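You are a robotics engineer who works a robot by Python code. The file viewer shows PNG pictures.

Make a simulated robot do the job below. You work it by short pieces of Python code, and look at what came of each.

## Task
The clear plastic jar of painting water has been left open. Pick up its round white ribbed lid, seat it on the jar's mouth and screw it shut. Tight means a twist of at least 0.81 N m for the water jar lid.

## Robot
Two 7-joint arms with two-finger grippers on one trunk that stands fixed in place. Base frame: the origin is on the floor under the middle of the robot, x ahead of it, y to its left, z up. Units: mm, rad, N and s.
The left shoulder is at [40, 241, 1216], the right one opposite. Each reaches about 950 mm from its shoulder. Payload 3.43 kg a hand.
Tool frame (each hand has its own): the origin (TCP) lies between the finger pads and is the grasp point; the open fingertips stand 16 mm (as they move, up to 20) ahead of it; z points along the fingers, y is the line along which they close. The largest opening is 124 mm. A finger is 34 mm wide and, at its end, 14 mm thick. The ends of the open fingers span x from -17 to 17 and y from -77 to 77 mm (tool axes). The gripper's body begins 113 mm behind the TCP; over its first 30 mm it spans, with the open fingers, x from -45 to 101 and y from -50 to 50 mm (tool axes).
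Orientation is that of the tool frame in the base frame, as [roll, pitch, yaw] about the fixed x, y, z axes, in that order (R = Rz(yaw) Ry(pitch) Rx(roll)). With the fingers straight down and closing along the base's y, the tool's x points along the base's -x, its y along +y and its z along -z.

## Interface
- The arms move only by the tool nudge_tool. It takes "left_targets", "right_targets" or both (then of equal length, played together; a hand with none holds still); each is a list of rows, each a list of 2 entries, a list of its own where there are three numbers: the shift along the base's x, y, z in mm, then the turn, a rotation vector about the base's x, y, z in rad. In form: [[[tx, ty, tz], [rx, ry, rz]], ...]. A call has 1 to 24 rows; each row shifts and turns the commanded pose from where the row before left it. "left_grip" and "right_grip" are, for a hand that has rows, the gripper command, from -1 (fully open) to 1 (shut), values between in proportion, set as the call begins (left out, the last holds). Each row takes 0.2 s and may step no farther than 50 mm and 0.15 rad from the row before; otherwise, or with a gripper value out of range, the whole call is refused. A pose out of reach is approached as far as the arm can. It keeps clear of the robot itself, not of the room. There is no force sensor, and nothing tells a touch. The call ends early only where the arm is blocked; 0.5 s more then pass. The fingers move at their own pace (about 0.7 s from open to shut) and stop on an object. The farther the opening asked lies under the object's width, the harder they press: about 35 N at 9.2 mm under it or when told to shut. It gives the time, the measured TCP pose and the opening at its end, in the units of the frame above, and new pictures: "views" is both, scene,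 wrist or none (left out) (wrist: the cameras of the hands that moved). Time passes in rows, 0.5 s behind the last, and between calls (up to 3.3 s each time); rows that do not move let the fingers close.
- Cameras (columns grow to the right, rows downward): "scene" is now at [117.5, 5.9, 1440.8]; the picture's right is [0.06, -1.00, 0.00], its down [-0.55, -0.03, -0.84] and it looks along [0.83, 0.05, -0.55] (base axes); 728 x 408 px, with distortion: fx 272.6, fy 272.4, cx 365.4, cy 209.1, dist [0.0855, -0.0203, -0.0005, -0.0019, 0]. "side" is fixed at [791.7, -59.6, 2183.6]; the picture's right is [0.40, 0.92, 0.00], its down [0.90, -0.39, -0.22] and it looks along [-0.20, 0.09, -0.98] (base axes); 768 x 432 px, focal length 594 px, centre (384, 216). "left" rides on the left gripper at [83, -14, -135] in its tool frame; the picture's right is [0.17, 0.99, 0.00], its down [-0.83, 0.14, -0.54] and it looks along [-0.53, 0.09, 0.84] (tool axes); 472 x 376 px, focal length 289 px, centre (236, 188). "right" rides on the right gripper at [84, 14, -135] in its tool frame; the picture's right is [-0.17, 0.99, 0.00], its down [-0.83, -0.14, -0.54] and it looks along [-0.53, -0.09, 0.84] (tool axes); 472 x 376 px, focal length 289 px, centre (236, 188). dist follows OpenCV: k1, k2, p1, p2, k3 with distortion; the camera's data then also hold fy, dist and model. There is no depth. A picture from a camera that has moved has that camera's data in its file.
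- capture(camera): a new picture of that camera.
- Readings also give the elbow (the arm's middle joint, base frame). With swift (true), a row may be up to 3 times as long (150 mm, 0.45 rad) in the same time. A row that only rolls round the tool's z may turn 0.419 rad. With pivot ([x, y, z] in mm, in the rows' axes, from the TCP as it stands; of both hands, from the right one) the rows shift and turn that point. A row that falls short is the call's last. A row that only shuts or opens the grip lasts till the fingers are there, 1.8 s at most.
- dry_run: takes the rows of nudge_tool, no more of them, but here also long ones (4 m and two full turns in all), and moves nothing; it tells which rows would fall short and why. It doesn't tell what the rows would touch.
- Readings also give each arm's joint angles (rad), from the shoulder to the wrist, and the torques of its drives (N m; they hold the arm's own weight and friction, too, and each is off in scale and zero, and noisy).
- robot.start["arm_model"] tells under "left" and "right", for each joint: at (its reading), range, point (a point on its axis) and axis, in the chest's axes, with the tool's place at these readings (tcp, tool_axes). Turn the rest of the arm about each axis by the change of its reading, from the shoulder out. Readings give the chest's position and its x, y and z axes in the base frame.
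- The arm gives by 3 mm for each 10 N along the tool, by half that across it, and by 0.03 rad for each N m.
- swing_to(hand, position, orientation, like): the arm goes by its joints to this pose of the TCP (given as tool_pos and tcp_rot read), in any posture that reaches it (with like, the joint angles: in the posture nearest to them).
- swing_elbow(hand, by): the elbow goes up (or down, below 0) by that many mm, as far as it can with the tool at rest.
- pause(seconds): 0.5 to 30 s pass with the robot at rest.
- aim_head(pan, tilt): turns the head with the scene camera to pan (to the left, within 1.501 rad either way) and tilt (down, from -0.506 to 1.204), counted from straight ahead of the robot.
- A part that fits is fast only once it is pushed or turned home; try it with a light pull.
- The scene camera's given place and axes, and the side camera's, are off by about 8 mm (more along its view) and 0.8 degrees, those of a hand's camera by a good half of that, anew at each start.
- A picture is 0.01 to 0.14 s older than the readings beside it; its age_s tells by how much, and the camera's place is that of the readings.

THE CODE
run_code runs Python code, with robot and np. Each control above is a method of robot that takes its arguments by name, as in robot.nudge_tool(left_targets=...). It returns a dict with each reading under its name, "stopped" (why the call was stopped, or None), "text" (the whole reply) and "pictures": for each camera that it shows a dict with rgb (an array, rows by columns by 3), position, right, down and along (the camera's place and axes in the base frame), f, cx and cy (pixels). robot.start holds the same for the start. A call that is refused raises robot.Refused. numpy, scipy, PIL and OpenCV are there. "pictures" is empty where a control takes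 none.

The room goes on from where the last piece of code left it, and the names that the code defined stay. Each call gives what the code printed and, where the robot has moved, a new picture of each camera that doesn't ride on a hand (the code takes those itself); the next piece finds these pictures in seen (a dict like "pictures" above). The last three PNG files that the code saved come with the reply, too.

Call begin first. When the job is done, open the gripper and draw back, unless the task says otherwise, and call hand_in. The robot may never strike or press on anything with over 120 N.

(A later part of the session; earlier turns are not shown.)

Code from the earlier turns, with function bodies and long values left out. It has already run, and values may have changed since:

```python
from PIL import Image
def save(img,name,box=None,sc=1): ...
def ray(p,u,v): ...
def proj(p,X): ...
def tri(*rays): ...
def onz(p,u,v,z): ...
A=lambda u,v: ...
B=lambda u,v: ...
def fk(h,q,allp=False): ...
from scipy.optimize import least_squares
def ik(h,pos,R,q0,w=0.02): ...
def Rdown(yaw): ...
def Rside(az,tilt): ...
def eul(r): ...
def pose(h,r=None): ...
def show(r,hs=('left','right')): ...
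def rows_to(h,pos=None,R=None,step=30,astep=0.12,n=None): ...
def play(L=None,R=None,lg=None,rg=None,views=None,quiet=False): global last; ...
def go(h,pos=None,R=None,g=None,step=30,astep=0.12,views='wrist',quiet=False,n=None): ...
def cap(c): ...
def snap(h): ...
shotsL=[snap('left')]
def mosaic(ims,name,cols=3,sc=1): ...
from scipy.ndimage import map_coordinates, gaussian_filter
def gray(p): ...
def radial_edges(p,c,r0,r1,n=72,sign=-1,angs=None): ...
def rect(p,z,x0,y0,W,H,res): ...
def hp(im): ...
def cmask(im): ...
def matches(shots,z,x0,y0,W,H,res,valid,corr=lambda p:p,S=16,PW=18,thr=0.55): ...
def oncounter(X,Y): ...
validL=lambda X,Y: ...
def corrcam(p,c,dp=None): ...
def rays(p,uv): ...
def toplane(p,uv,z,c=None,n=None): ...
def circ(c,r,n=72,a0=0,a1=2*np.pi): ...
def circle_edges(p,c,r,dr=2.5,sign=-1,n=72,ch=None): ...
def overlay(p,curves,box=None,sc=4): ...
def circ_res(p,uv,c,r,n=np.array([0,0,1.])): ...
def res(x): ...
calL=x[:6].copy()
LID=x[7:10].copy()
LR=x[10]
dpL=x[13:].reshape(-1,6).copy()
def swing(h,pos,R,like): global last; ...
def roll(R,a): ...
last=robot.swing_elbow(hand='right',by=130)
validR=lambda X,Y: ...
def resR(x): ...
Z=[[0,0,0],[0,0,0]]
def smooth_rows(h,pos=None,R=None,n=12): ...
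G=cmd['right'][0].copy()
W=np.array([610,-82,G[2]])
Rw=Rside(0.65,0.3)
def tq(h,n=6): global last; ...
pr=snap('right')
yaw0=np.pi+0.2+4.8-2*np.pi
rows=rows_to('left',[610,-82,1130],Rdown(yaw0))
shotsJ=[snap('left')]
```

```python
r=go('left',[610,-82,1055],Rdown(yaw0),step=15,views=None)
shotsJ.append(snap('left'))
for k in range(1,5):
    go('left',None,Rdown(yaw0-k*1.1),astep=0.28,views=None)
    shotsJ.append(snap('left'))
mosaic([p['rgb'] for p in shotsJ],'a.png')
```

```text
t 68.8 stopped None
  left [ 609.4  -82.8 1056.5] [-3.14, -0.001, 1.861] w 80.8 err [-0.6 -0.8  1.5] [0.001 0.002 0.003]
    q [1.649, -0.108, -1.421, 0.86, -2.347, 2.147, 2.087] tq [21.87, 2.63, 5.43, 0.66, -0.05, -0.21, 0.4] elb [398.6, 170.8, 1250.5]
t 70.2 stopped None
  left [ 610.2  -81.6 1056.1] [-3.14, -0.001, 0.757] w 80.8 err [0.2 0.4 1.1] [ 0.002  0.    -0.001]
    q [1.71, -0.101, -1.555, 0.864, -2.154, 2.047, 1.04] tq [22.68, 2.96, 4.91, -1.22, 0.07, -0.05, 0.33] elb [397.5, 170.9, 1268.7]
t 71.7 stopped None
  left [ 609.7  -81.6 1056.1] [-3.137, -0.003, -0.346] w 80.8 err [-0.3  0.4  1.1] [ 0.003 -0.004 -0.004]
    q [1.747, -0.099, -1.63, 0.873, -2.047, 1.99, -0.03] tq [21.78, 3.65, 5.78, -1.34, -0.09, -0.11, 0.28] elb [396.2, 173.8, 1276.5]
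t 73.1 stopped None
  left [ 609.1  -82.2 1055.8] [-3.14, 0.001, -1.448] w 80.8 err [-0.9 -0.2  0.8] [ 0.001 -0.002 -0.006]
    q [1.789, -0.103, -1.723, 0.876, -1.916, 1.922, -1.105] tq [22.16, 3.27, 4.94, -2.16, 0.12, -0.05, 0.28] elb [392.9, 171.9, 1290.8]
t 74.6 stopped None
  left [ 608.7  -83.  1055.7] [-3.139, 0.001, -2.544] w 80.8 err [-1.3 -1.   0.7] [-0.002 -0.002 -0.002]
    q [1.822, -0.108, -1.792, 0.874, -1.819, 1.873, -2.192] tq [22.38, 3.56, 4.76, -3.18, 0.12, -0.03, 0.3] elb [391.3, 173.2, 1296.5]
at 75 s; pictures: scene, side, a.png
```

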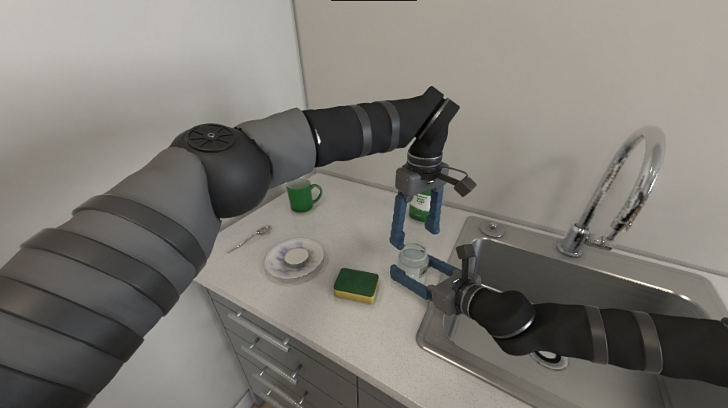

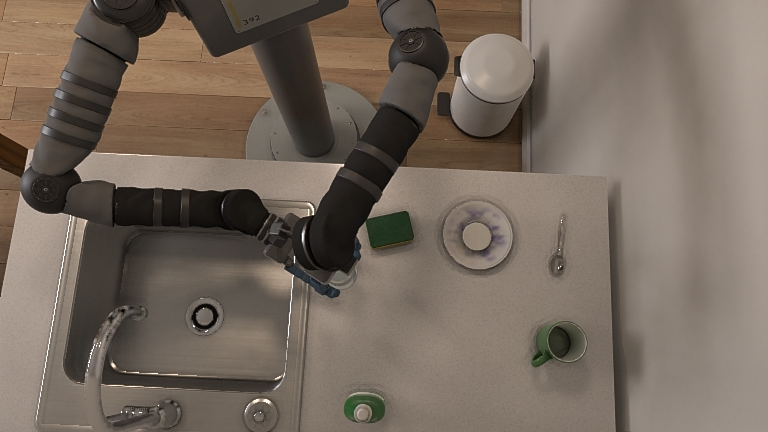

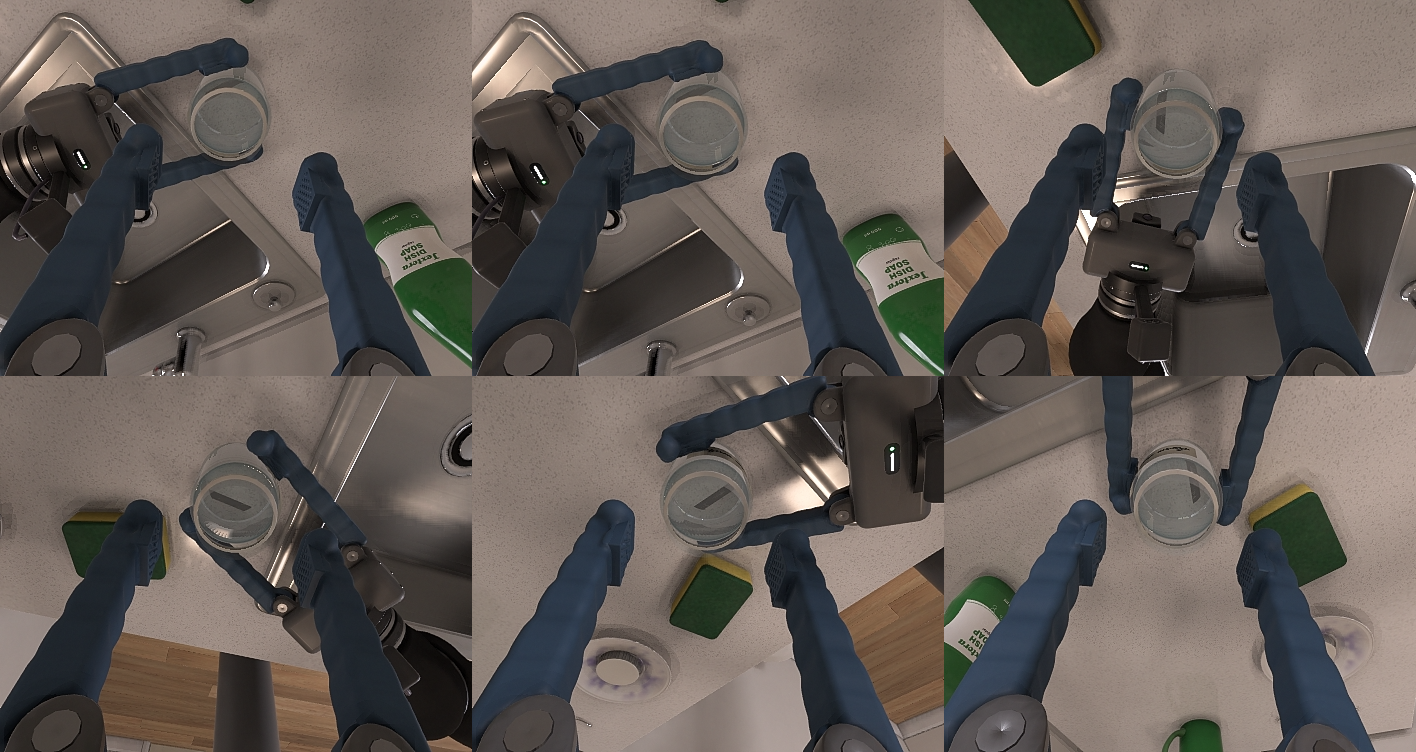

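```python
def ring_pts(p,c,r,dr=4,n=72):
    # bright/reddish band centre
    f=p['rgb'].astype(float);g=gaussian_filter(f[...,0]+2*(f[...,0]-f[...,2]),0.5);out=[]
    for a in np.linspace(0,2*np.pi,n,endpoint=False):
        rr=np.arange(r-dr,r+dr,0.05);X=np.array(c)+np.outer(rr,[np.cos(a),np.sin(a),0]);uv=proj(p,X)
        v=gaussian_filter(map_coordinates(g,[uv[:,1],uv[:,0]],order=3),14);i=v.argmax();out.append((*uv[i],v[i]))
    return np.array(out)
JC=np.array([610,-82,997.]);JR=28.5
for it in range(2):
    E=[ring_pts(corrcam(p,calL),JC,JR,4 if it==0 else 2.5) for p in shotsJ]
    f=lambda x:np.concatenate([circ_res(corrcam(p,calL),e,x[:3],x[3]) for p,e in zip(shotsJ,E)])
    so=least_squares(f,np.r_[JC,JR],loss='soft_l1',f_scale=0.3);JC=so.x[:3];JR=so.x[3];print(so.x,np.median(abs(so.fun)))
for p,e in zip(shotsJ,E):
    so=least_squares(lambda x:circ_res(corrcam(p,calL),e,np.r_[x[:2],JC[2]],x[2]),np.r_[JC[:2],JR],loss='soft_l1',f_scale=0.3);print(so.x,p['tool'][0])
ims=[]
for p in shotsJ:
    p=corrcam(p,calL);u,v=proj(p,JC)[0].astype(int)
    ims.append(overlay(p,[circ(JC,JR),circ(JC+[0,0,13],28)],(u-55,v-55,u+55,v+60),4))
mosaic(ims,'a.png')
# right camera sees left fingertips?
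pr=snap('right');save(pr['rgb'],'b.png',sc=2)
```

```text
[607.818 -83.188 999.214  28.872] 0.8505379784362508
[607.714 -83.169 998.874  28.772] 0.6695165268853905
[606.584 -81.899  28.311] [ 610.3  -83.2 1081.5]
[607.692 -83.146  28.59 ] [ 609.4  -82.8 1056.5]
[608.301 -83.833  28.85 ] [ 610.2  -81.6 1056.1]
[606.975 -82.991  28.592] [ 609.7  -81.6 1056.1]
[608.406 -83.015  28.74 ] [ 609.1  -82.2 1055.8]
[607.983 -82.441  29.699] [ 608.7  -83.  1055.7]
at 75 s; pictures: a.png, b.png
```

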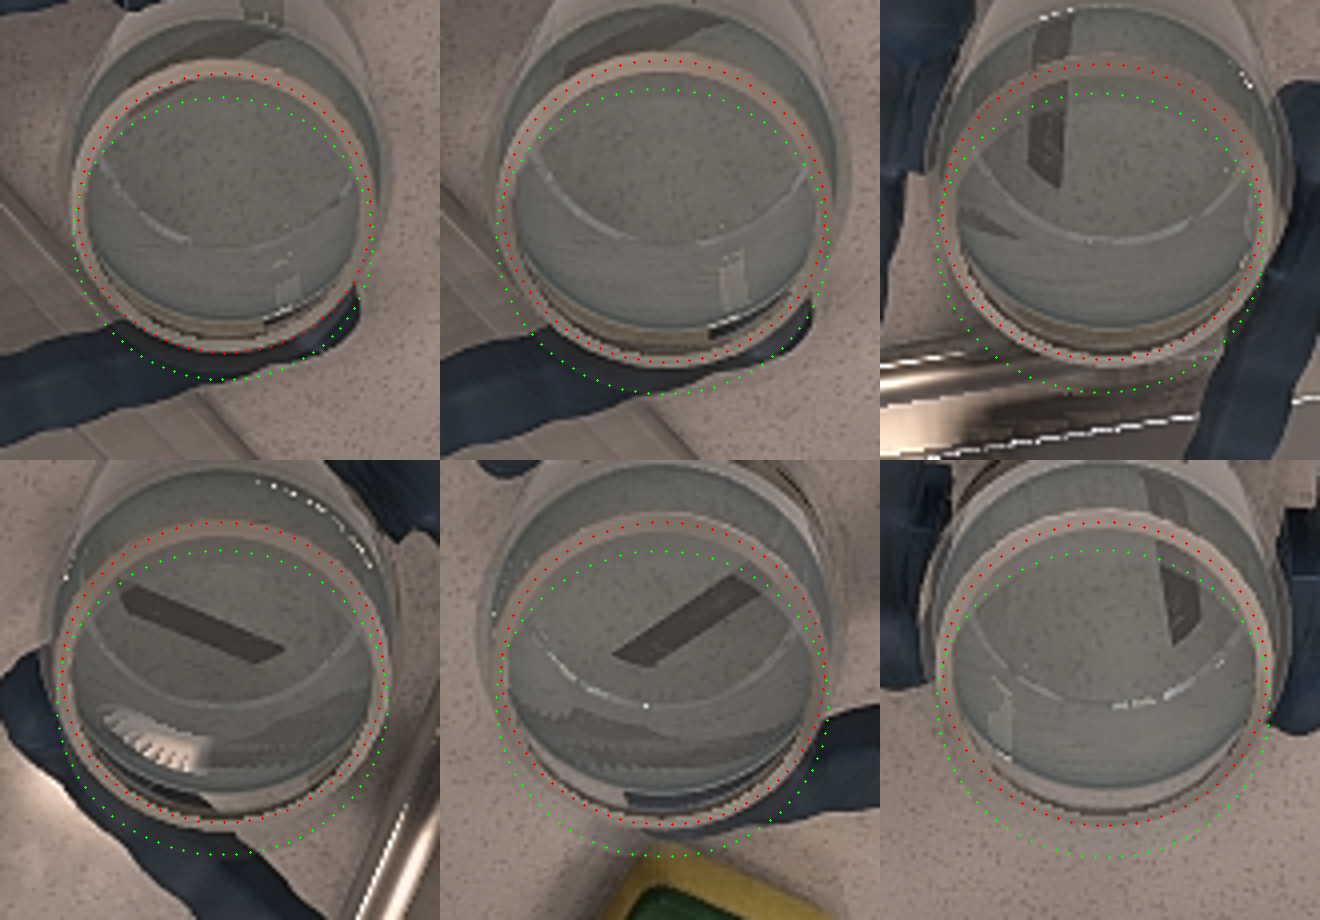

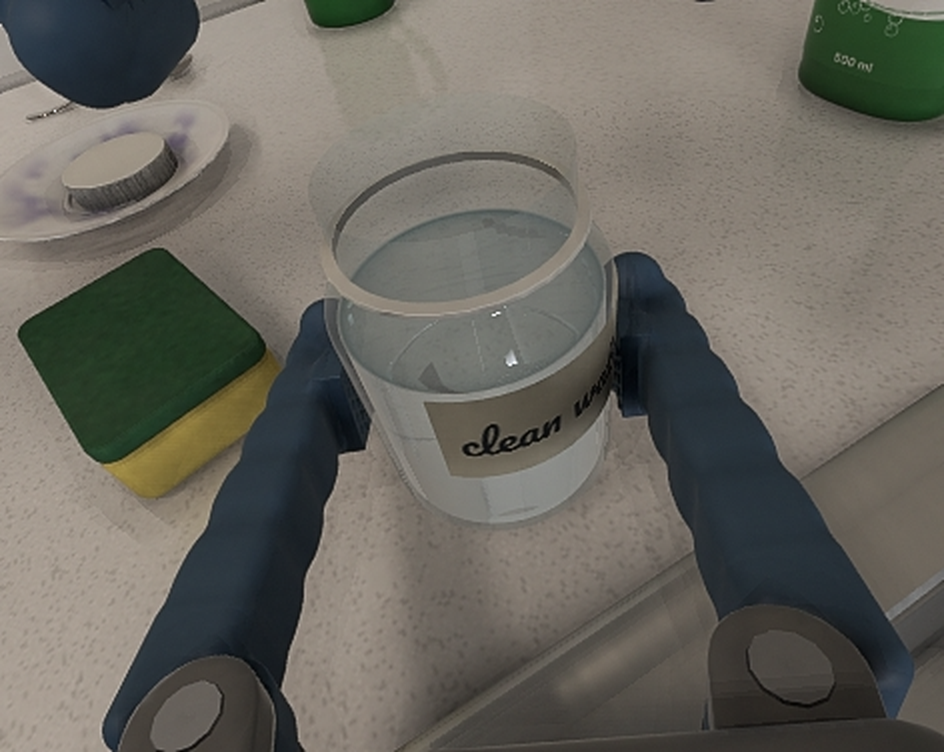

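```python
def toolcam(p,cal):
    q=corrcam(p,cal);T,R=p['tool'];q=dict(q)
    q['position']=R.T@(q['position']-T)
    for k in ('right','down','along'): q[k]=R.T@q[k]
    return q
tcL=toolcam(shotsJ[5],calL);print({k:tcL[k] for k in ('position','right','down','along')})
p=shotsJ[4]
grid=[np.array([[x_,40.4,z_] for x_ in np.arange(-20,20.1,1)]) for z_ in (-20,-10,0,10,15,20)]
im=overlay(dict(tcL,rgb=(np.clip(p['rgb']*2.0,0,255)).astype(np.uint8)),grid+[np.array([[0,40.4,z_] for z_ in np.arange(-25,25,1.)])],(275,140,360,245),9)
Image.fromarray(im).save('a.png')
# saucer: rim and well ring from the first views
ims=[]
for k in (1,3,6,8):
    p=corrcam(shotsL[k],calL,dpL[k]);u,v=proj(p,LID)[0].astype(int)
    ims.append(overlay(p,[circ([649.5,216.8,929],74.5),circ([649.5,216.8,920],36)],(u-110,v-120,u+110,v+100),3))
mosaic(ims,'b.png',2)
```

```text
{'position': array([  82.03 ,   -9.444, -135.673]), 'right': array([0.16 , 0.987, 0.   ]), 'down': array([-0.828,  0.135, -0.545]), 'along': array([-0.538,  0.087,  0.839])}
at 75 s; pictures: a.png, b.png
```

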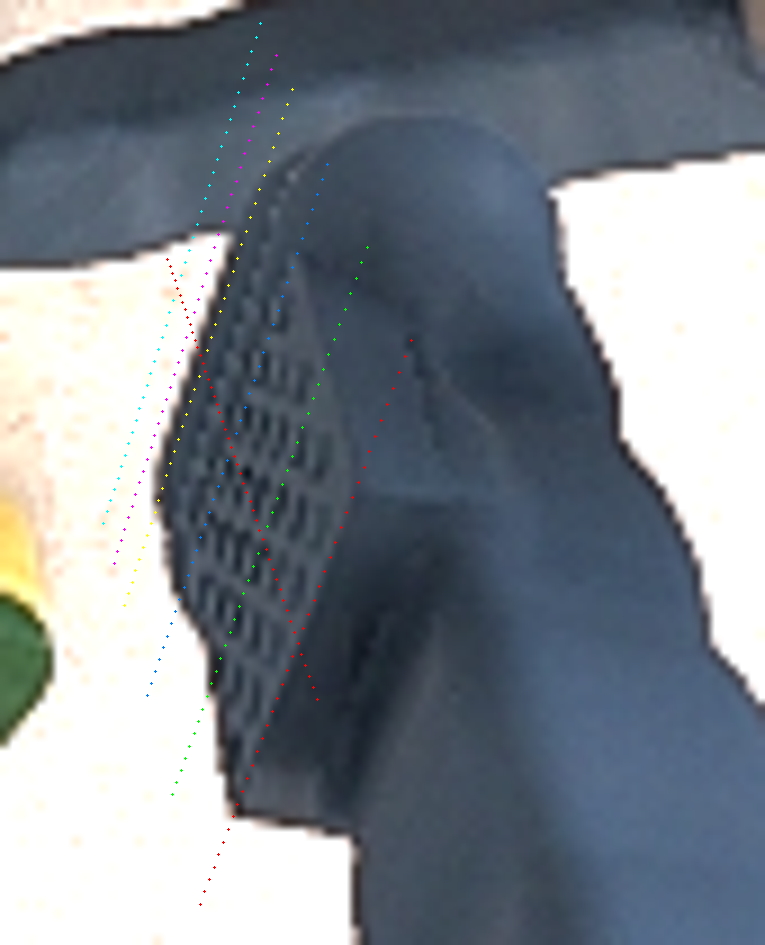

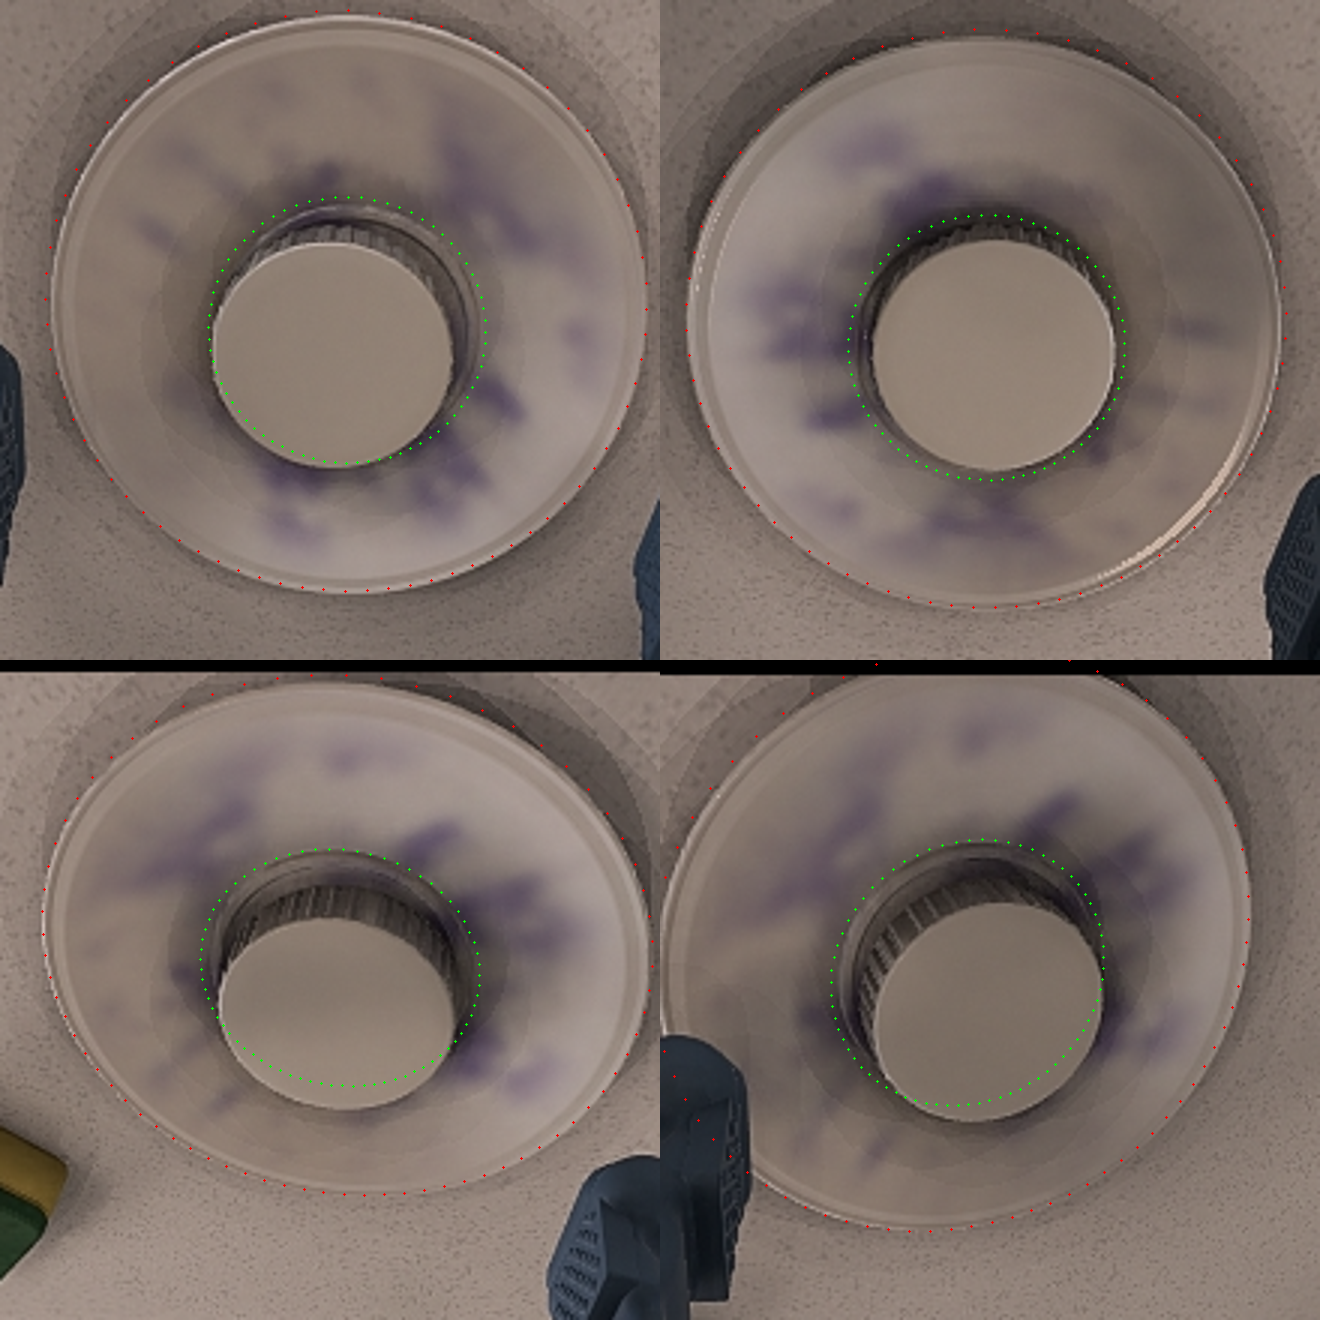

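```python
def spin(h,ang,dz=0,step=0.28,views=None,quiet=False):
    n=max(1,int(np.ceil(abs(ang)/step)));rows=[[[0,0,dz/n],[0,0,ang/n]]]*n
    return play(L=rows,views=views,quiet=quiet)
def yawof(R): return np.arctan2(R[1,0],R[0,0])
r=go('left',[610,-82,1110],None,step=20,views=None,quiet=True)
yawL=2.24
spin('left',yawL-(yaw0-4.4))
r=go('left',[651.9,213.8,1090],Rdown(yawL),g=-0.14,views=None)
r=play(L=smooth_rows('left',[651.9,213.8,962],None,10))
pl=snap('left');p=corrcam(pl,calL)
e=circle_edges(p,LID,LR,3)
so=least_squares(lambda x:circ_res(p,e,x[:3],LR),LID,loss='soft_l1',f_scale=0.3);print(so.x,np.median(abs(so.fun)))
so=least_squares(lambda x:circ_res(p,e,np.r_[x[:2],LID[2]],x[2]),np.r_[LID[:2],LR],loss='soft_l1',f_scale=0.3);print(so.x,np.median(abs(so.fun)))
Image.fromarray(overlay(p,[circ(LID,LR)],None,2)).save('a.png')
save(cap('right')['rgb'],'b.png',(0,0,160,140),6)
print(tq('left',4))
```

```text
t 79.9 stopped None
  left [ 608.9  -81.  1110.6] [3.14, 0.0, 2.243] w 80.8 err [-1.1  1.   0.6] [ 0.001 -0.001  0.003]
    q [1.761, -0.133, -1.45, 0.787, -2.29, 2.213, 2.396] tq [21.72, 3.06, 4.83, -0.62, -0.02, -0.07, 0.41] elb [391.5, 159.1, 1287.3]
t 82.5 stopped None
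  left [ 651.2  212.6 1089.4] [-3.141, 0.0, 2.243] w 70.7 err [-0.7 -1.2 -0.6] [-0.     0.001  0.003]
    q [1.73, 0.49, -1.503, 1.134, -2.274, 2.192, 2.126] tq [22.79, 0.97, 6.52, -0.24, -0.05, -0.04, 0.33] elb [373.6, 387.3, 1269.6]
t 85.0 stopped None
  left [650.1 215.2 961.8] [3.14, 0.0, 2.243] w 70.7 err [-1.8  1.4 -0.2] [ 0.001 -0.001  0.003]
    q [1.497, 0.525, -1.457, 1.208, -2.311, 1.981, 2.269] tq [22.12, 2.41, 7.49, 1.13, -0.07, -0.18, 0.36] elb [370.6, 398.4, 1192.0]
[651.861 214.324 931.703] 0.1668421481327858
[651.816 214.367  29.895] 0.16684213377276375
(array([22.49 ,  1.978,  6.96 ,  0.948, -0.005, -0.107,  0.323]), array([0.121, 0.188, 0.11 , 0.023, 0.015, 0.004, 0.004]))
at 87 s; pictures: scene, side, a.png, b.png
```

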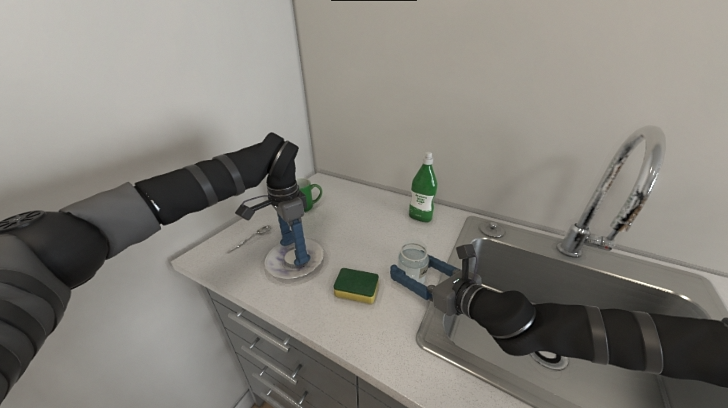

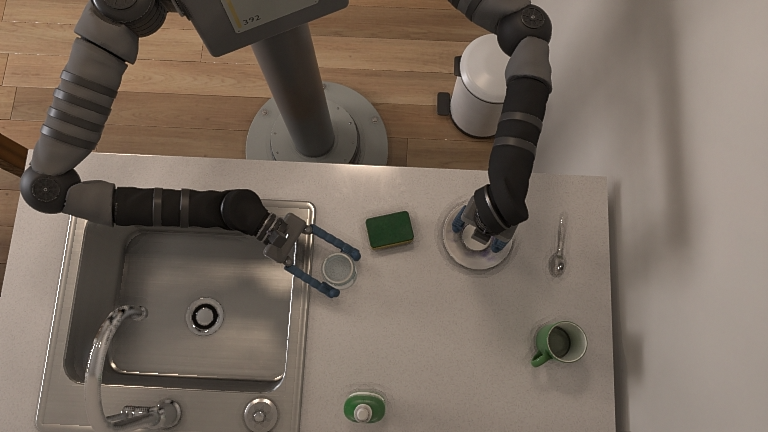

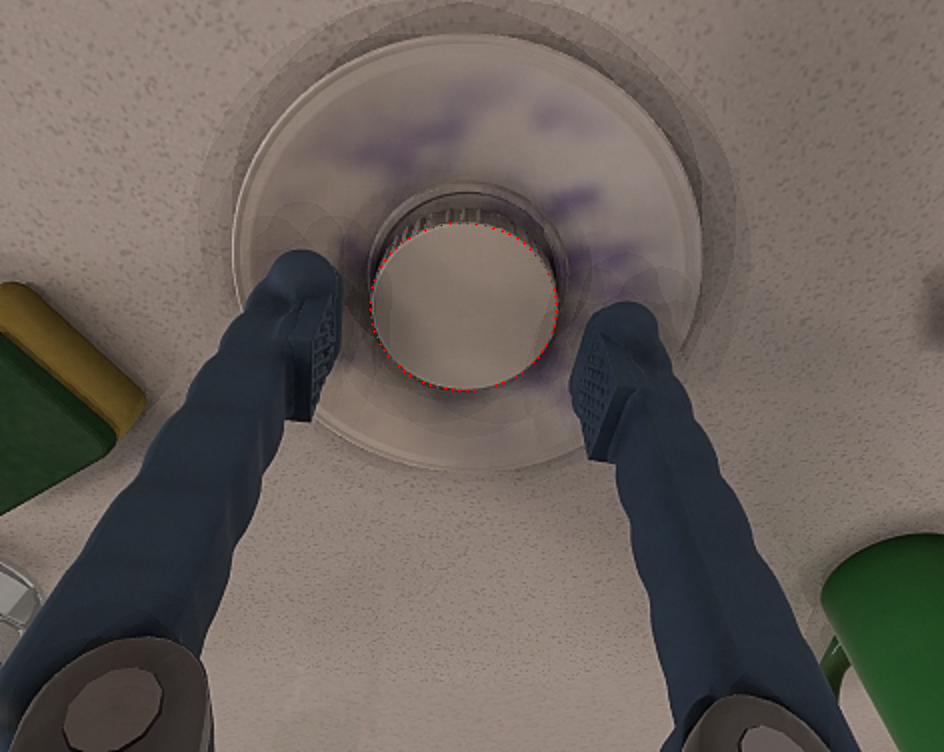

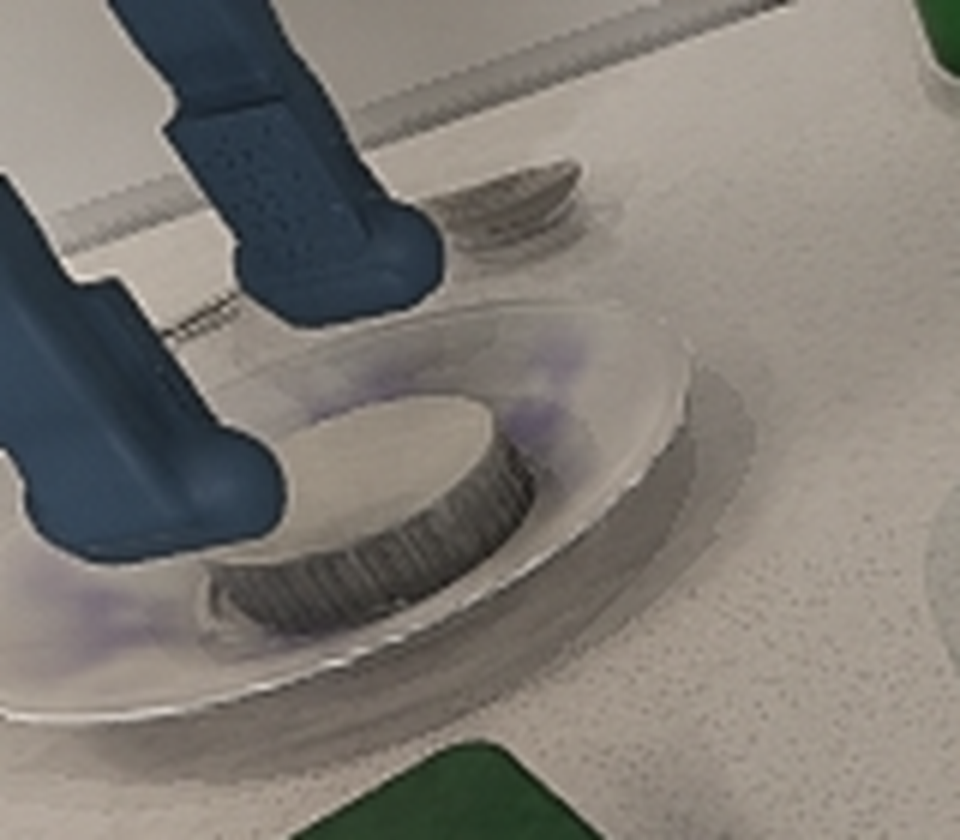

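```python
def jac(h,r=None):
    r=r or last
    T,RT,pts,ax=fk(h,np.array(r[h+'_joint angles']),True)
    return np.vstack([np.cross(ax,T-pts).T/1000,ax.T])
def lid_in_tool(guess,dr=3,fixz=None):
    pl=snap('left');tc=dict(tcL,rgb=pl['rgb']);e=circle_edges(tc,guess,LR,dr)
    e=e[e[:,2]>np.percentile(e[:,2],35)]
    so=least_squares(lambda x:circ_res(tc,e,x,LR),guess,loss='soft_l1',f_scale=0.3)
    return so.x,np.median(abs(so.fun)),tc
base=np.array([653.4,213.1,0])
r=play(L=smooth_rows('left',base+[0,0,948],None,5))
T,R=pose('left');c,m,tc=lid_in_tool(R.T@(LID-T));print('lid in tool',c,m)
t0=tq('left',4)[0];print(t0)
for z in (944,942,940.5):
    r=play(L=smooth_rows('left',base+[0,0,z],None,2));t=tq('left',4)[0]
    Jz=jac('left')[2];sg=np.array([.35,.35,.25,.15,.03,.03,.03]);print(z,t-t0,'Fz up',-((t-t0)*Jz/sg**2).sum()/((Jz/sg)**2).sum())
    T,R=pose('left');c,m,tc=lid_in_tool(R.T@(LID-T));print('lid in tool',c,m)
print(Jz)
Image.fromarray(overlay(tc,[circ(c,LR)],(120,60,350,260),4)).save('a.png')
save(cap('right')['rgb'],'b.png',(0,0,160,140),6)
```

```text
t 88.4 stopped None
  left [653.5 212.2 948.7] [3.14, 0.0, 2.243] w 70.7 err [ 0.1 -0.9  0.7] [ 0.001 -0.001  0.003]
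    q [1.473, 0.515, -1.456, 1.192, -2.314, 1.955, 2.276] tq [22.13, 2.02, 7.18, 0.9, -0.07, -0.18, 0.39] elb [371.5, 394.5, 1187.0]
lid in tool [ 0.99   0.782 17.485] 0.14093648198776892
[22.6    2.185  6.943  0.925  0.    -0.098  0.335]
t 91.4 stopped None
  left [652.6 212.7 943.3] [3.14, 0.0, 2.243] w 70.7 err [-0.8 -0.4 -0.7] [ 0.001 -0.001  0.003]
    q [1.464, 0.515, -1.454, 1.192, -2.316, 1.946, 2.279] tq [22.15, 1.88, 7.04, 0.88, -0.04, -0.23, 0.4] elb [372.4, 394.5, 1183.3]
944 [-0.085  0.032  0.057 -0.043 -0.005 -0.022  0.01 ] Fz up 0.03858759048941082
lid in tool [ 0.866  0.856 12.634] 0.20131426294067054
t 94.2 stopped None
  left [652.6 213.8 943.7] [3.14, 0.0, 2.243] w 70.7 err [-0.8  0.7  1.7] [ 0.001 -0.001  0.003]
    q [1.464, 0.515, -1.454, 1.189, -2.316, 1.944, 2.278] tq [22.13, 2.5, 7.04, 1.45, -0.08, -0.22, 0.34] elb [373.6, 395.7, 1184.2]
942 [-0.163 -0.04  -0.025  0.2    0.007 -0.008  0.01 ] Fz up 0.12633437777613887
lid in tool [ 0.417  0.027 11.829] 0.14582686465037378
t 97.0 stopped None
  left [652.6 214.  940. ] [3.14, 0.0, 2.243] w 70.7 err [-0.8  0.9 -0.5] [ 0.001 -0.001  0.003]
    q [1.461, 0.515, -1.454, 1.19, -2.316, 1.941, 2.279] tq [21.97, 1.72, 6.96, 1.04, -0.1, -0.15, 0.4] elb [372.8, 392.2, 1180.6]
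940.5 [-0.152 -0.058  0.045  0.115  0.007  0.012  0.013] Fz up 0.0694111752104836
lid in tool [0.42  0.134 9.902] 0.13813007067613095
[ 0.613 -0.003  0.326  0.038 -0.    -0.    -0.   ]
at 99 s; pictures: scene, side, a.png, b.png
```

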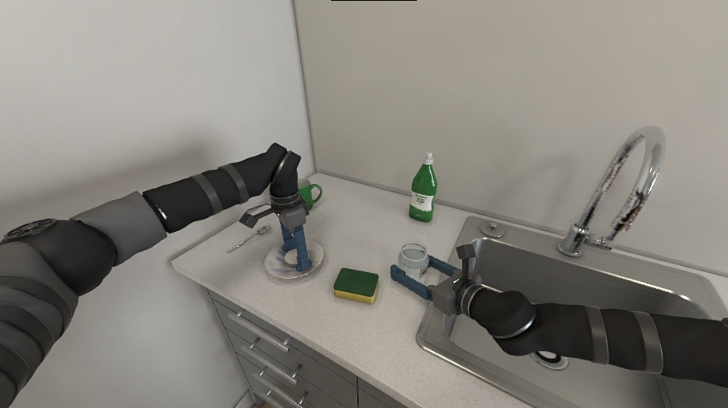

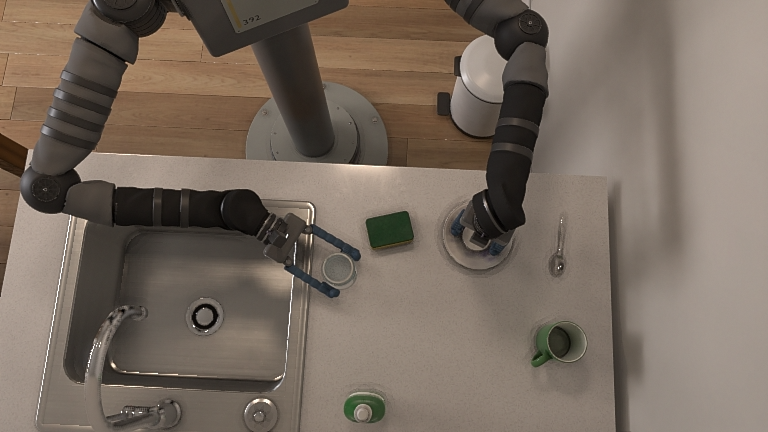

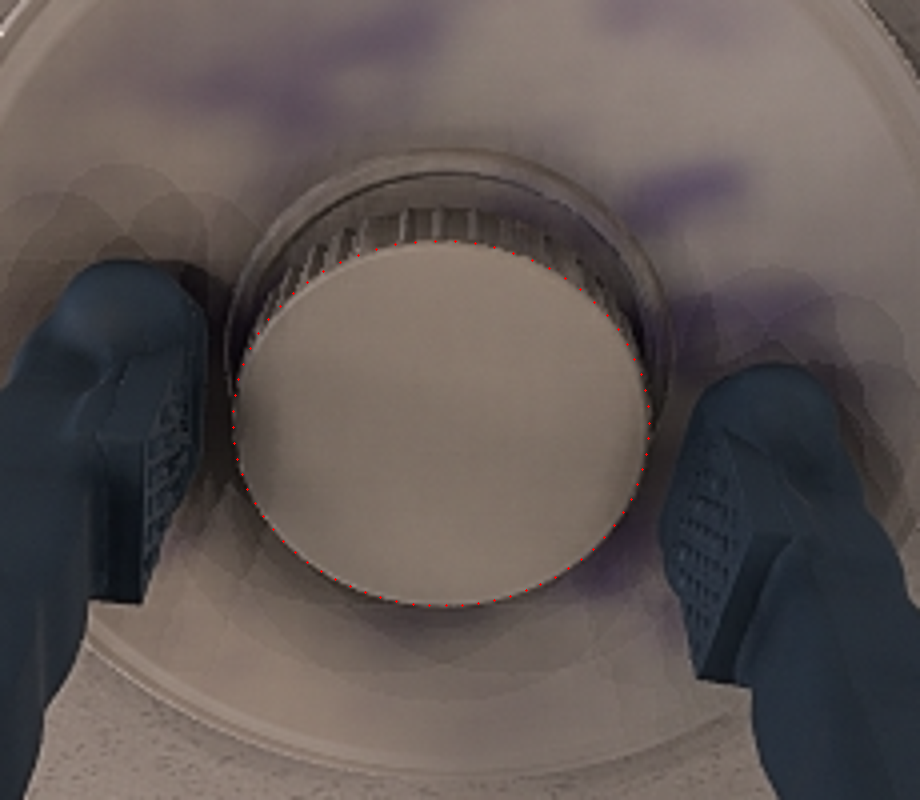

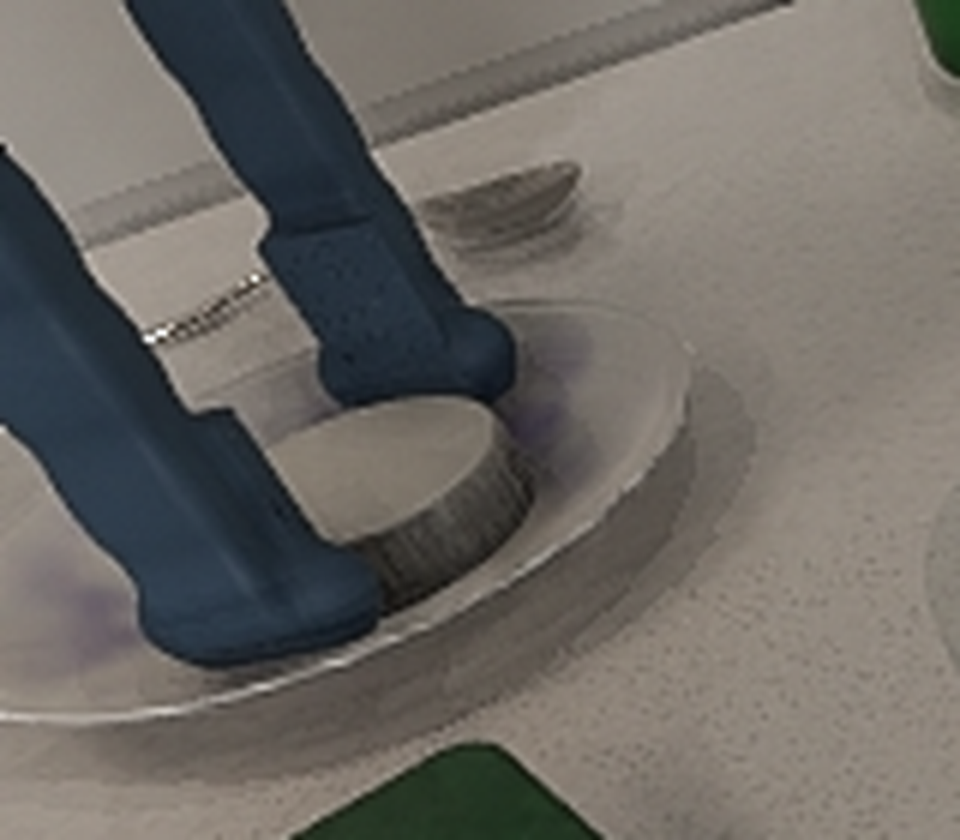

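```python
def fz(h,dt):
    Jz=jac(h)[2];sg=np.array([.35,.35,.25,.15,.03,.03,.03]);return -(dt*Jz/sg**2).sum()/((Jz/sg)**2).sum()
for z in (939.3,938.1,937,936):
    r=play(L=smooth_rows('left',base+[-0.2,0.2,z],None,2),quiet=True);t=tq('left',4)[0]
    F=fz('left',t-t0);print(z,last['left_tool_pos'],t-t0,'Fz up',F)
    c,m,tc=lid_in_tool(c);print('lid in tool',c,m)
    if F>1.0: break
Image.fromarray(overlay(tc,[circ(c,LR)],(120,60,350,260),4)).save('a.png')
save(cap('right')['rgb'],'b.png',(0,0,160,140),6)
```

```text
939.3 [652.6, 213.9, 939.6] [-2.453 -0.007 -1.223  0.083  0.038 -0.055 -0.   ] Fz up 3.8173023594498856
lid in tool [0.34  0.175 9.733] 0.18229088080029104
at 102 s; pictures: scene, side, a.png, b.png
```

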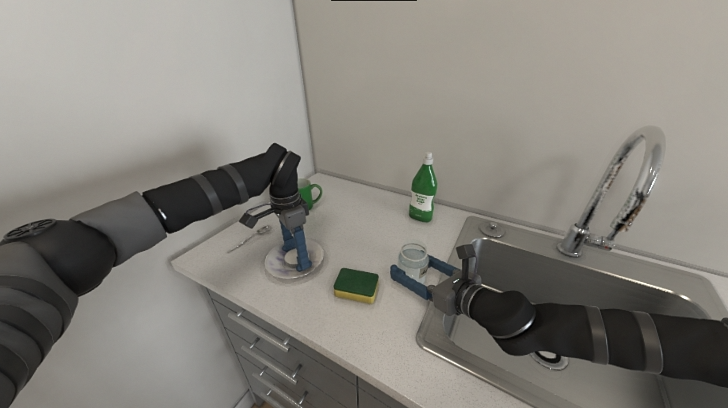

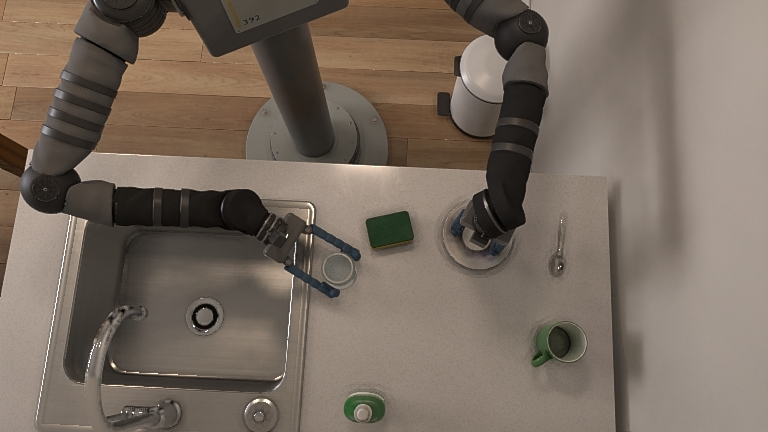

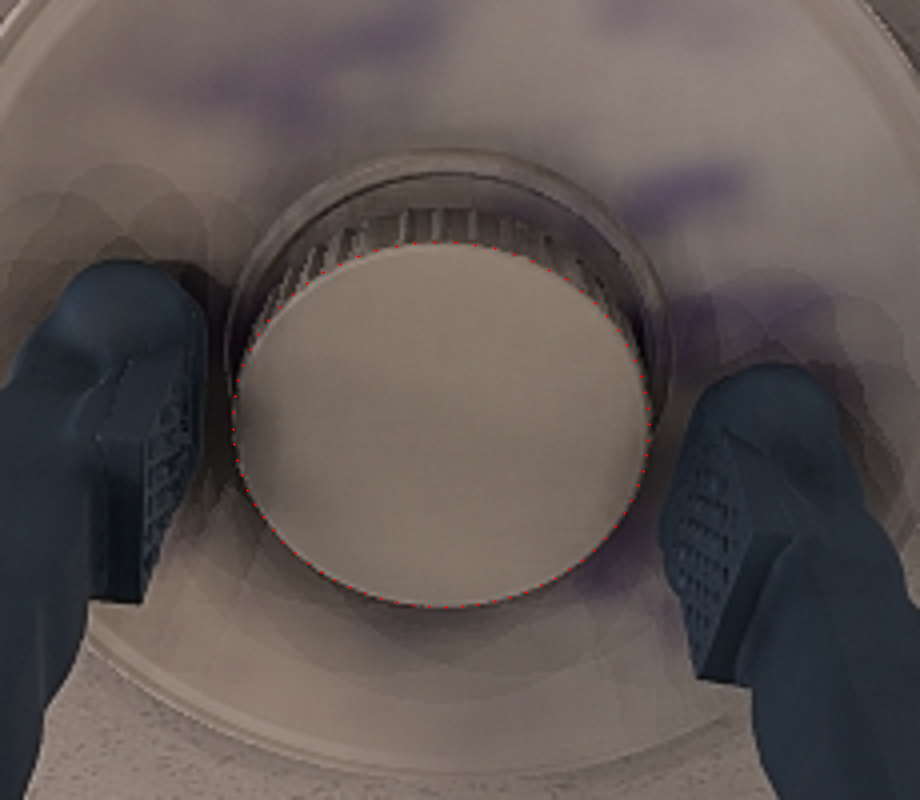

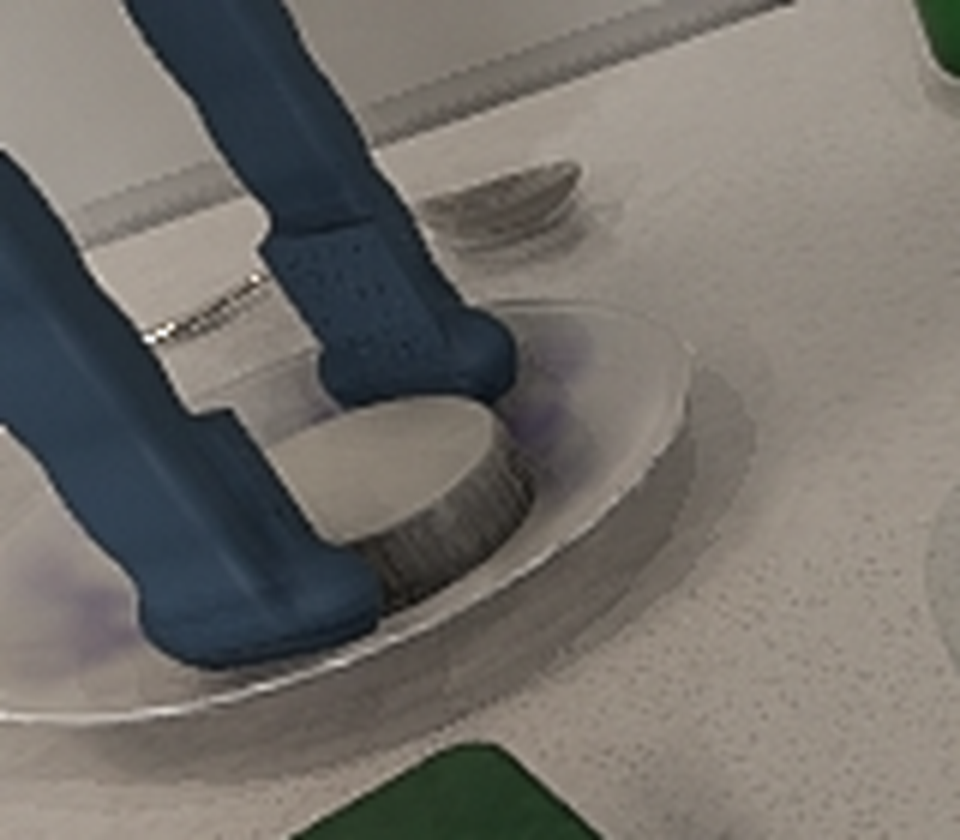

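```python
r=play(L=smooth_rows('left',base+[-0.2,0.2,940.0],None,2),quiet=True)
r=play(L=[Z],lg=1.0);r=play(L=[Z]*2,quiet=True)
t=tq('left',3)[0];print('Fz',fz('left',t-t0))
c,m,tc=lid_in_tool(c);print('lid in tool',c,m);a=overlay(tc,[circ(c,LR)],(120,60,350,260),3)
r=play(L=smooth_rows('left',base+[-0.2,0.2,952.0],None,5))
c,m,tc=lid_in_tool(c);print('lid in tool',c,m);b=overlay(tc,[circ(c,LR)],(120,60,350,260),3)
mosaic([a,b],'a.png',2)
save(cap('right')['rgb'],'b.png',(0,0,160,140),6)
```

```text
t 104.5 stopped None
  left [652.9 214.  939.5] [-3.141, 0.001, 2.243] w 61.5 err [-0.3  0.7 -0.5] [-0.001 -0.     0.003]
    q [1.459, 0.515, -1.452, 1.187, -2.314, 1.939, 2.278] tq [22.94, 1.74, 6.81, 0.93, 0.08, 0.01, 0.29] elb [372.8, 392.2, 1180.6]
Fz -0.04420964635672732
lid in tool [0.381 0.348 8.568] 0.14020802460240595
t 107.8 stopped None
  left [653.4 212.8 951.7] [-3.141, 0.0, 2.243] w 61.5 err [ 0.2 -0.5 -0.3] [-0.     0.001  0.003]
    q [1.48, 0.515, -1.456, 1.192, -2.311, 1.96, 2.272] tq [22.89, 1.6, 6.93, 0.55, -0.07, -0.04, 0.38] elb [369.1, 393.3, 1186.6]
lid in tool [0.72  0.253 8.187] 0.3802062294901448
at 108 s; pictures: scene, side, a.png, b.png
```

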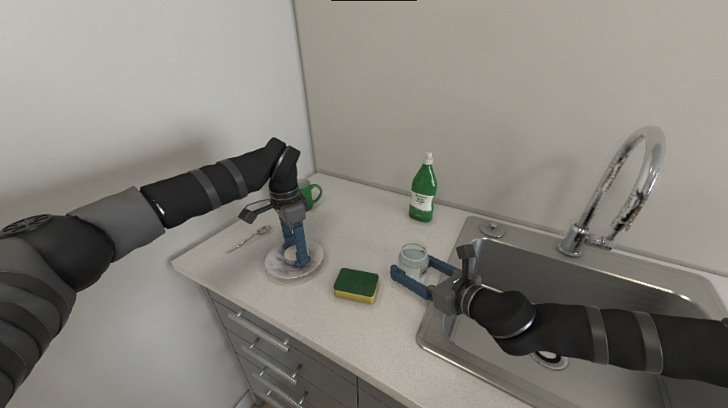

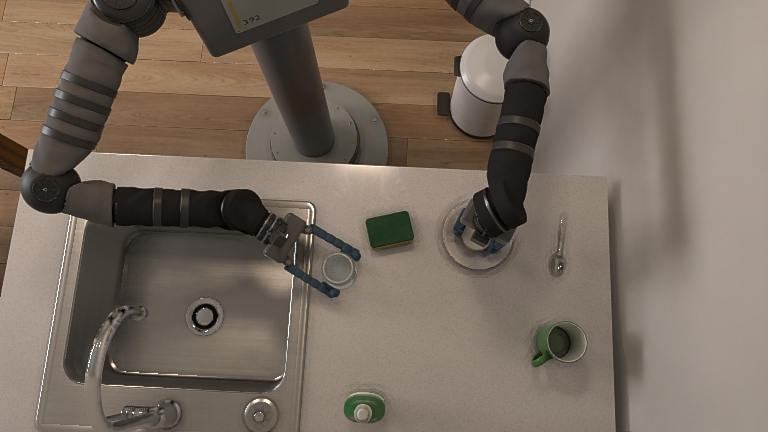

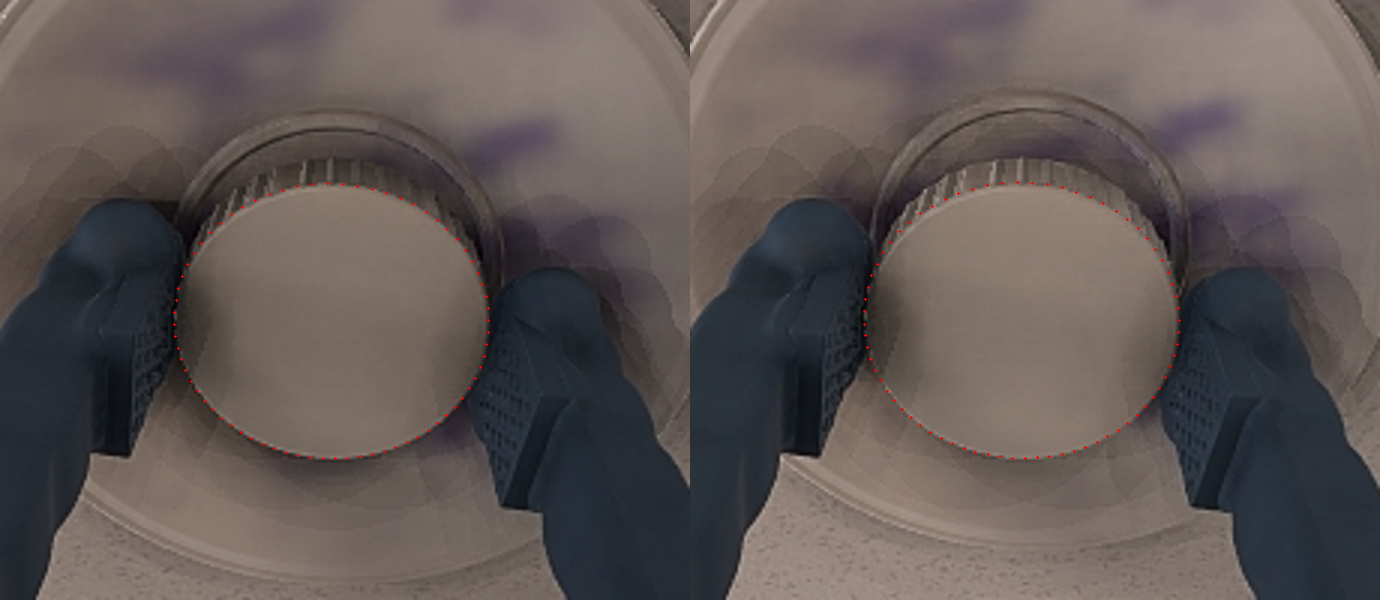

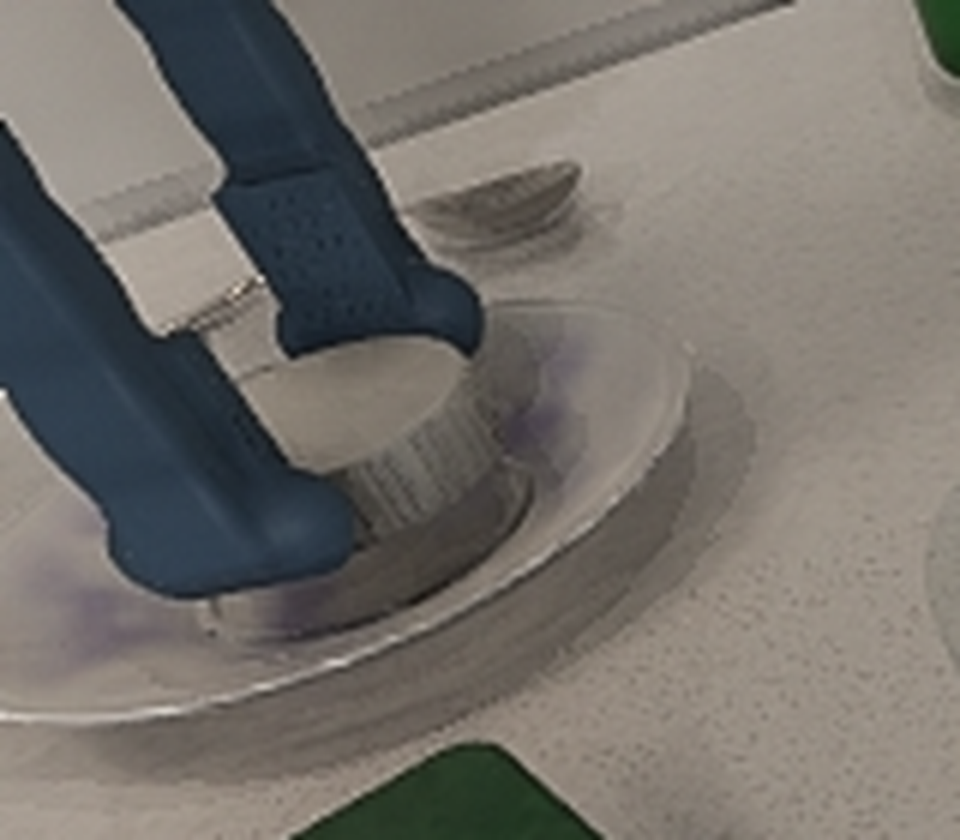

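```python
lidT=np.array([0.38,0.35,8.57])
r=play(L=smooth_rows('left',base+[-0.2,0.2,1085],None,8),quiet=True)
r=play(L=smooth_rows('left',[608.4,-82.9,1085],None,16),quiet=True)
r=play(L=smooth_rows('left',[608.4,-82.9,1052],None,6))
pl=snap('left');p=corrcam(pl,calL)
c,m,tc=lid_in_tool(lidT,1.5);print('lid in tool',c,m)
Image.fromarray(overlay(p,[circ(JC,JR)],(120,40,350,260),4)).save('a.png')
pr=snap('right');save(pr['rgb'],'b.png',(100,0,370,220),4)
```

```text
t 115.0 stopped None
  left [ 608.3  -82.5 1052.9] [-3.141, 0.001, 2.243] w 61.5 err [-0.1  0.4  0.9] [-0.001 -0.     0.003]
    q [1.655, -0.099, -1.442, 0.881, -2.316, 2.126, 2.496] tq [21.81, 2.81, 5.33, 0.7, -0.04, -0.17, 0.35] elb [401.4, 177.8, 1252.5]
lid in tool [0.103 0.27  9.096] 0.32748327867818094
at 115 s; pictures: scene, side, a.png, b.png
```

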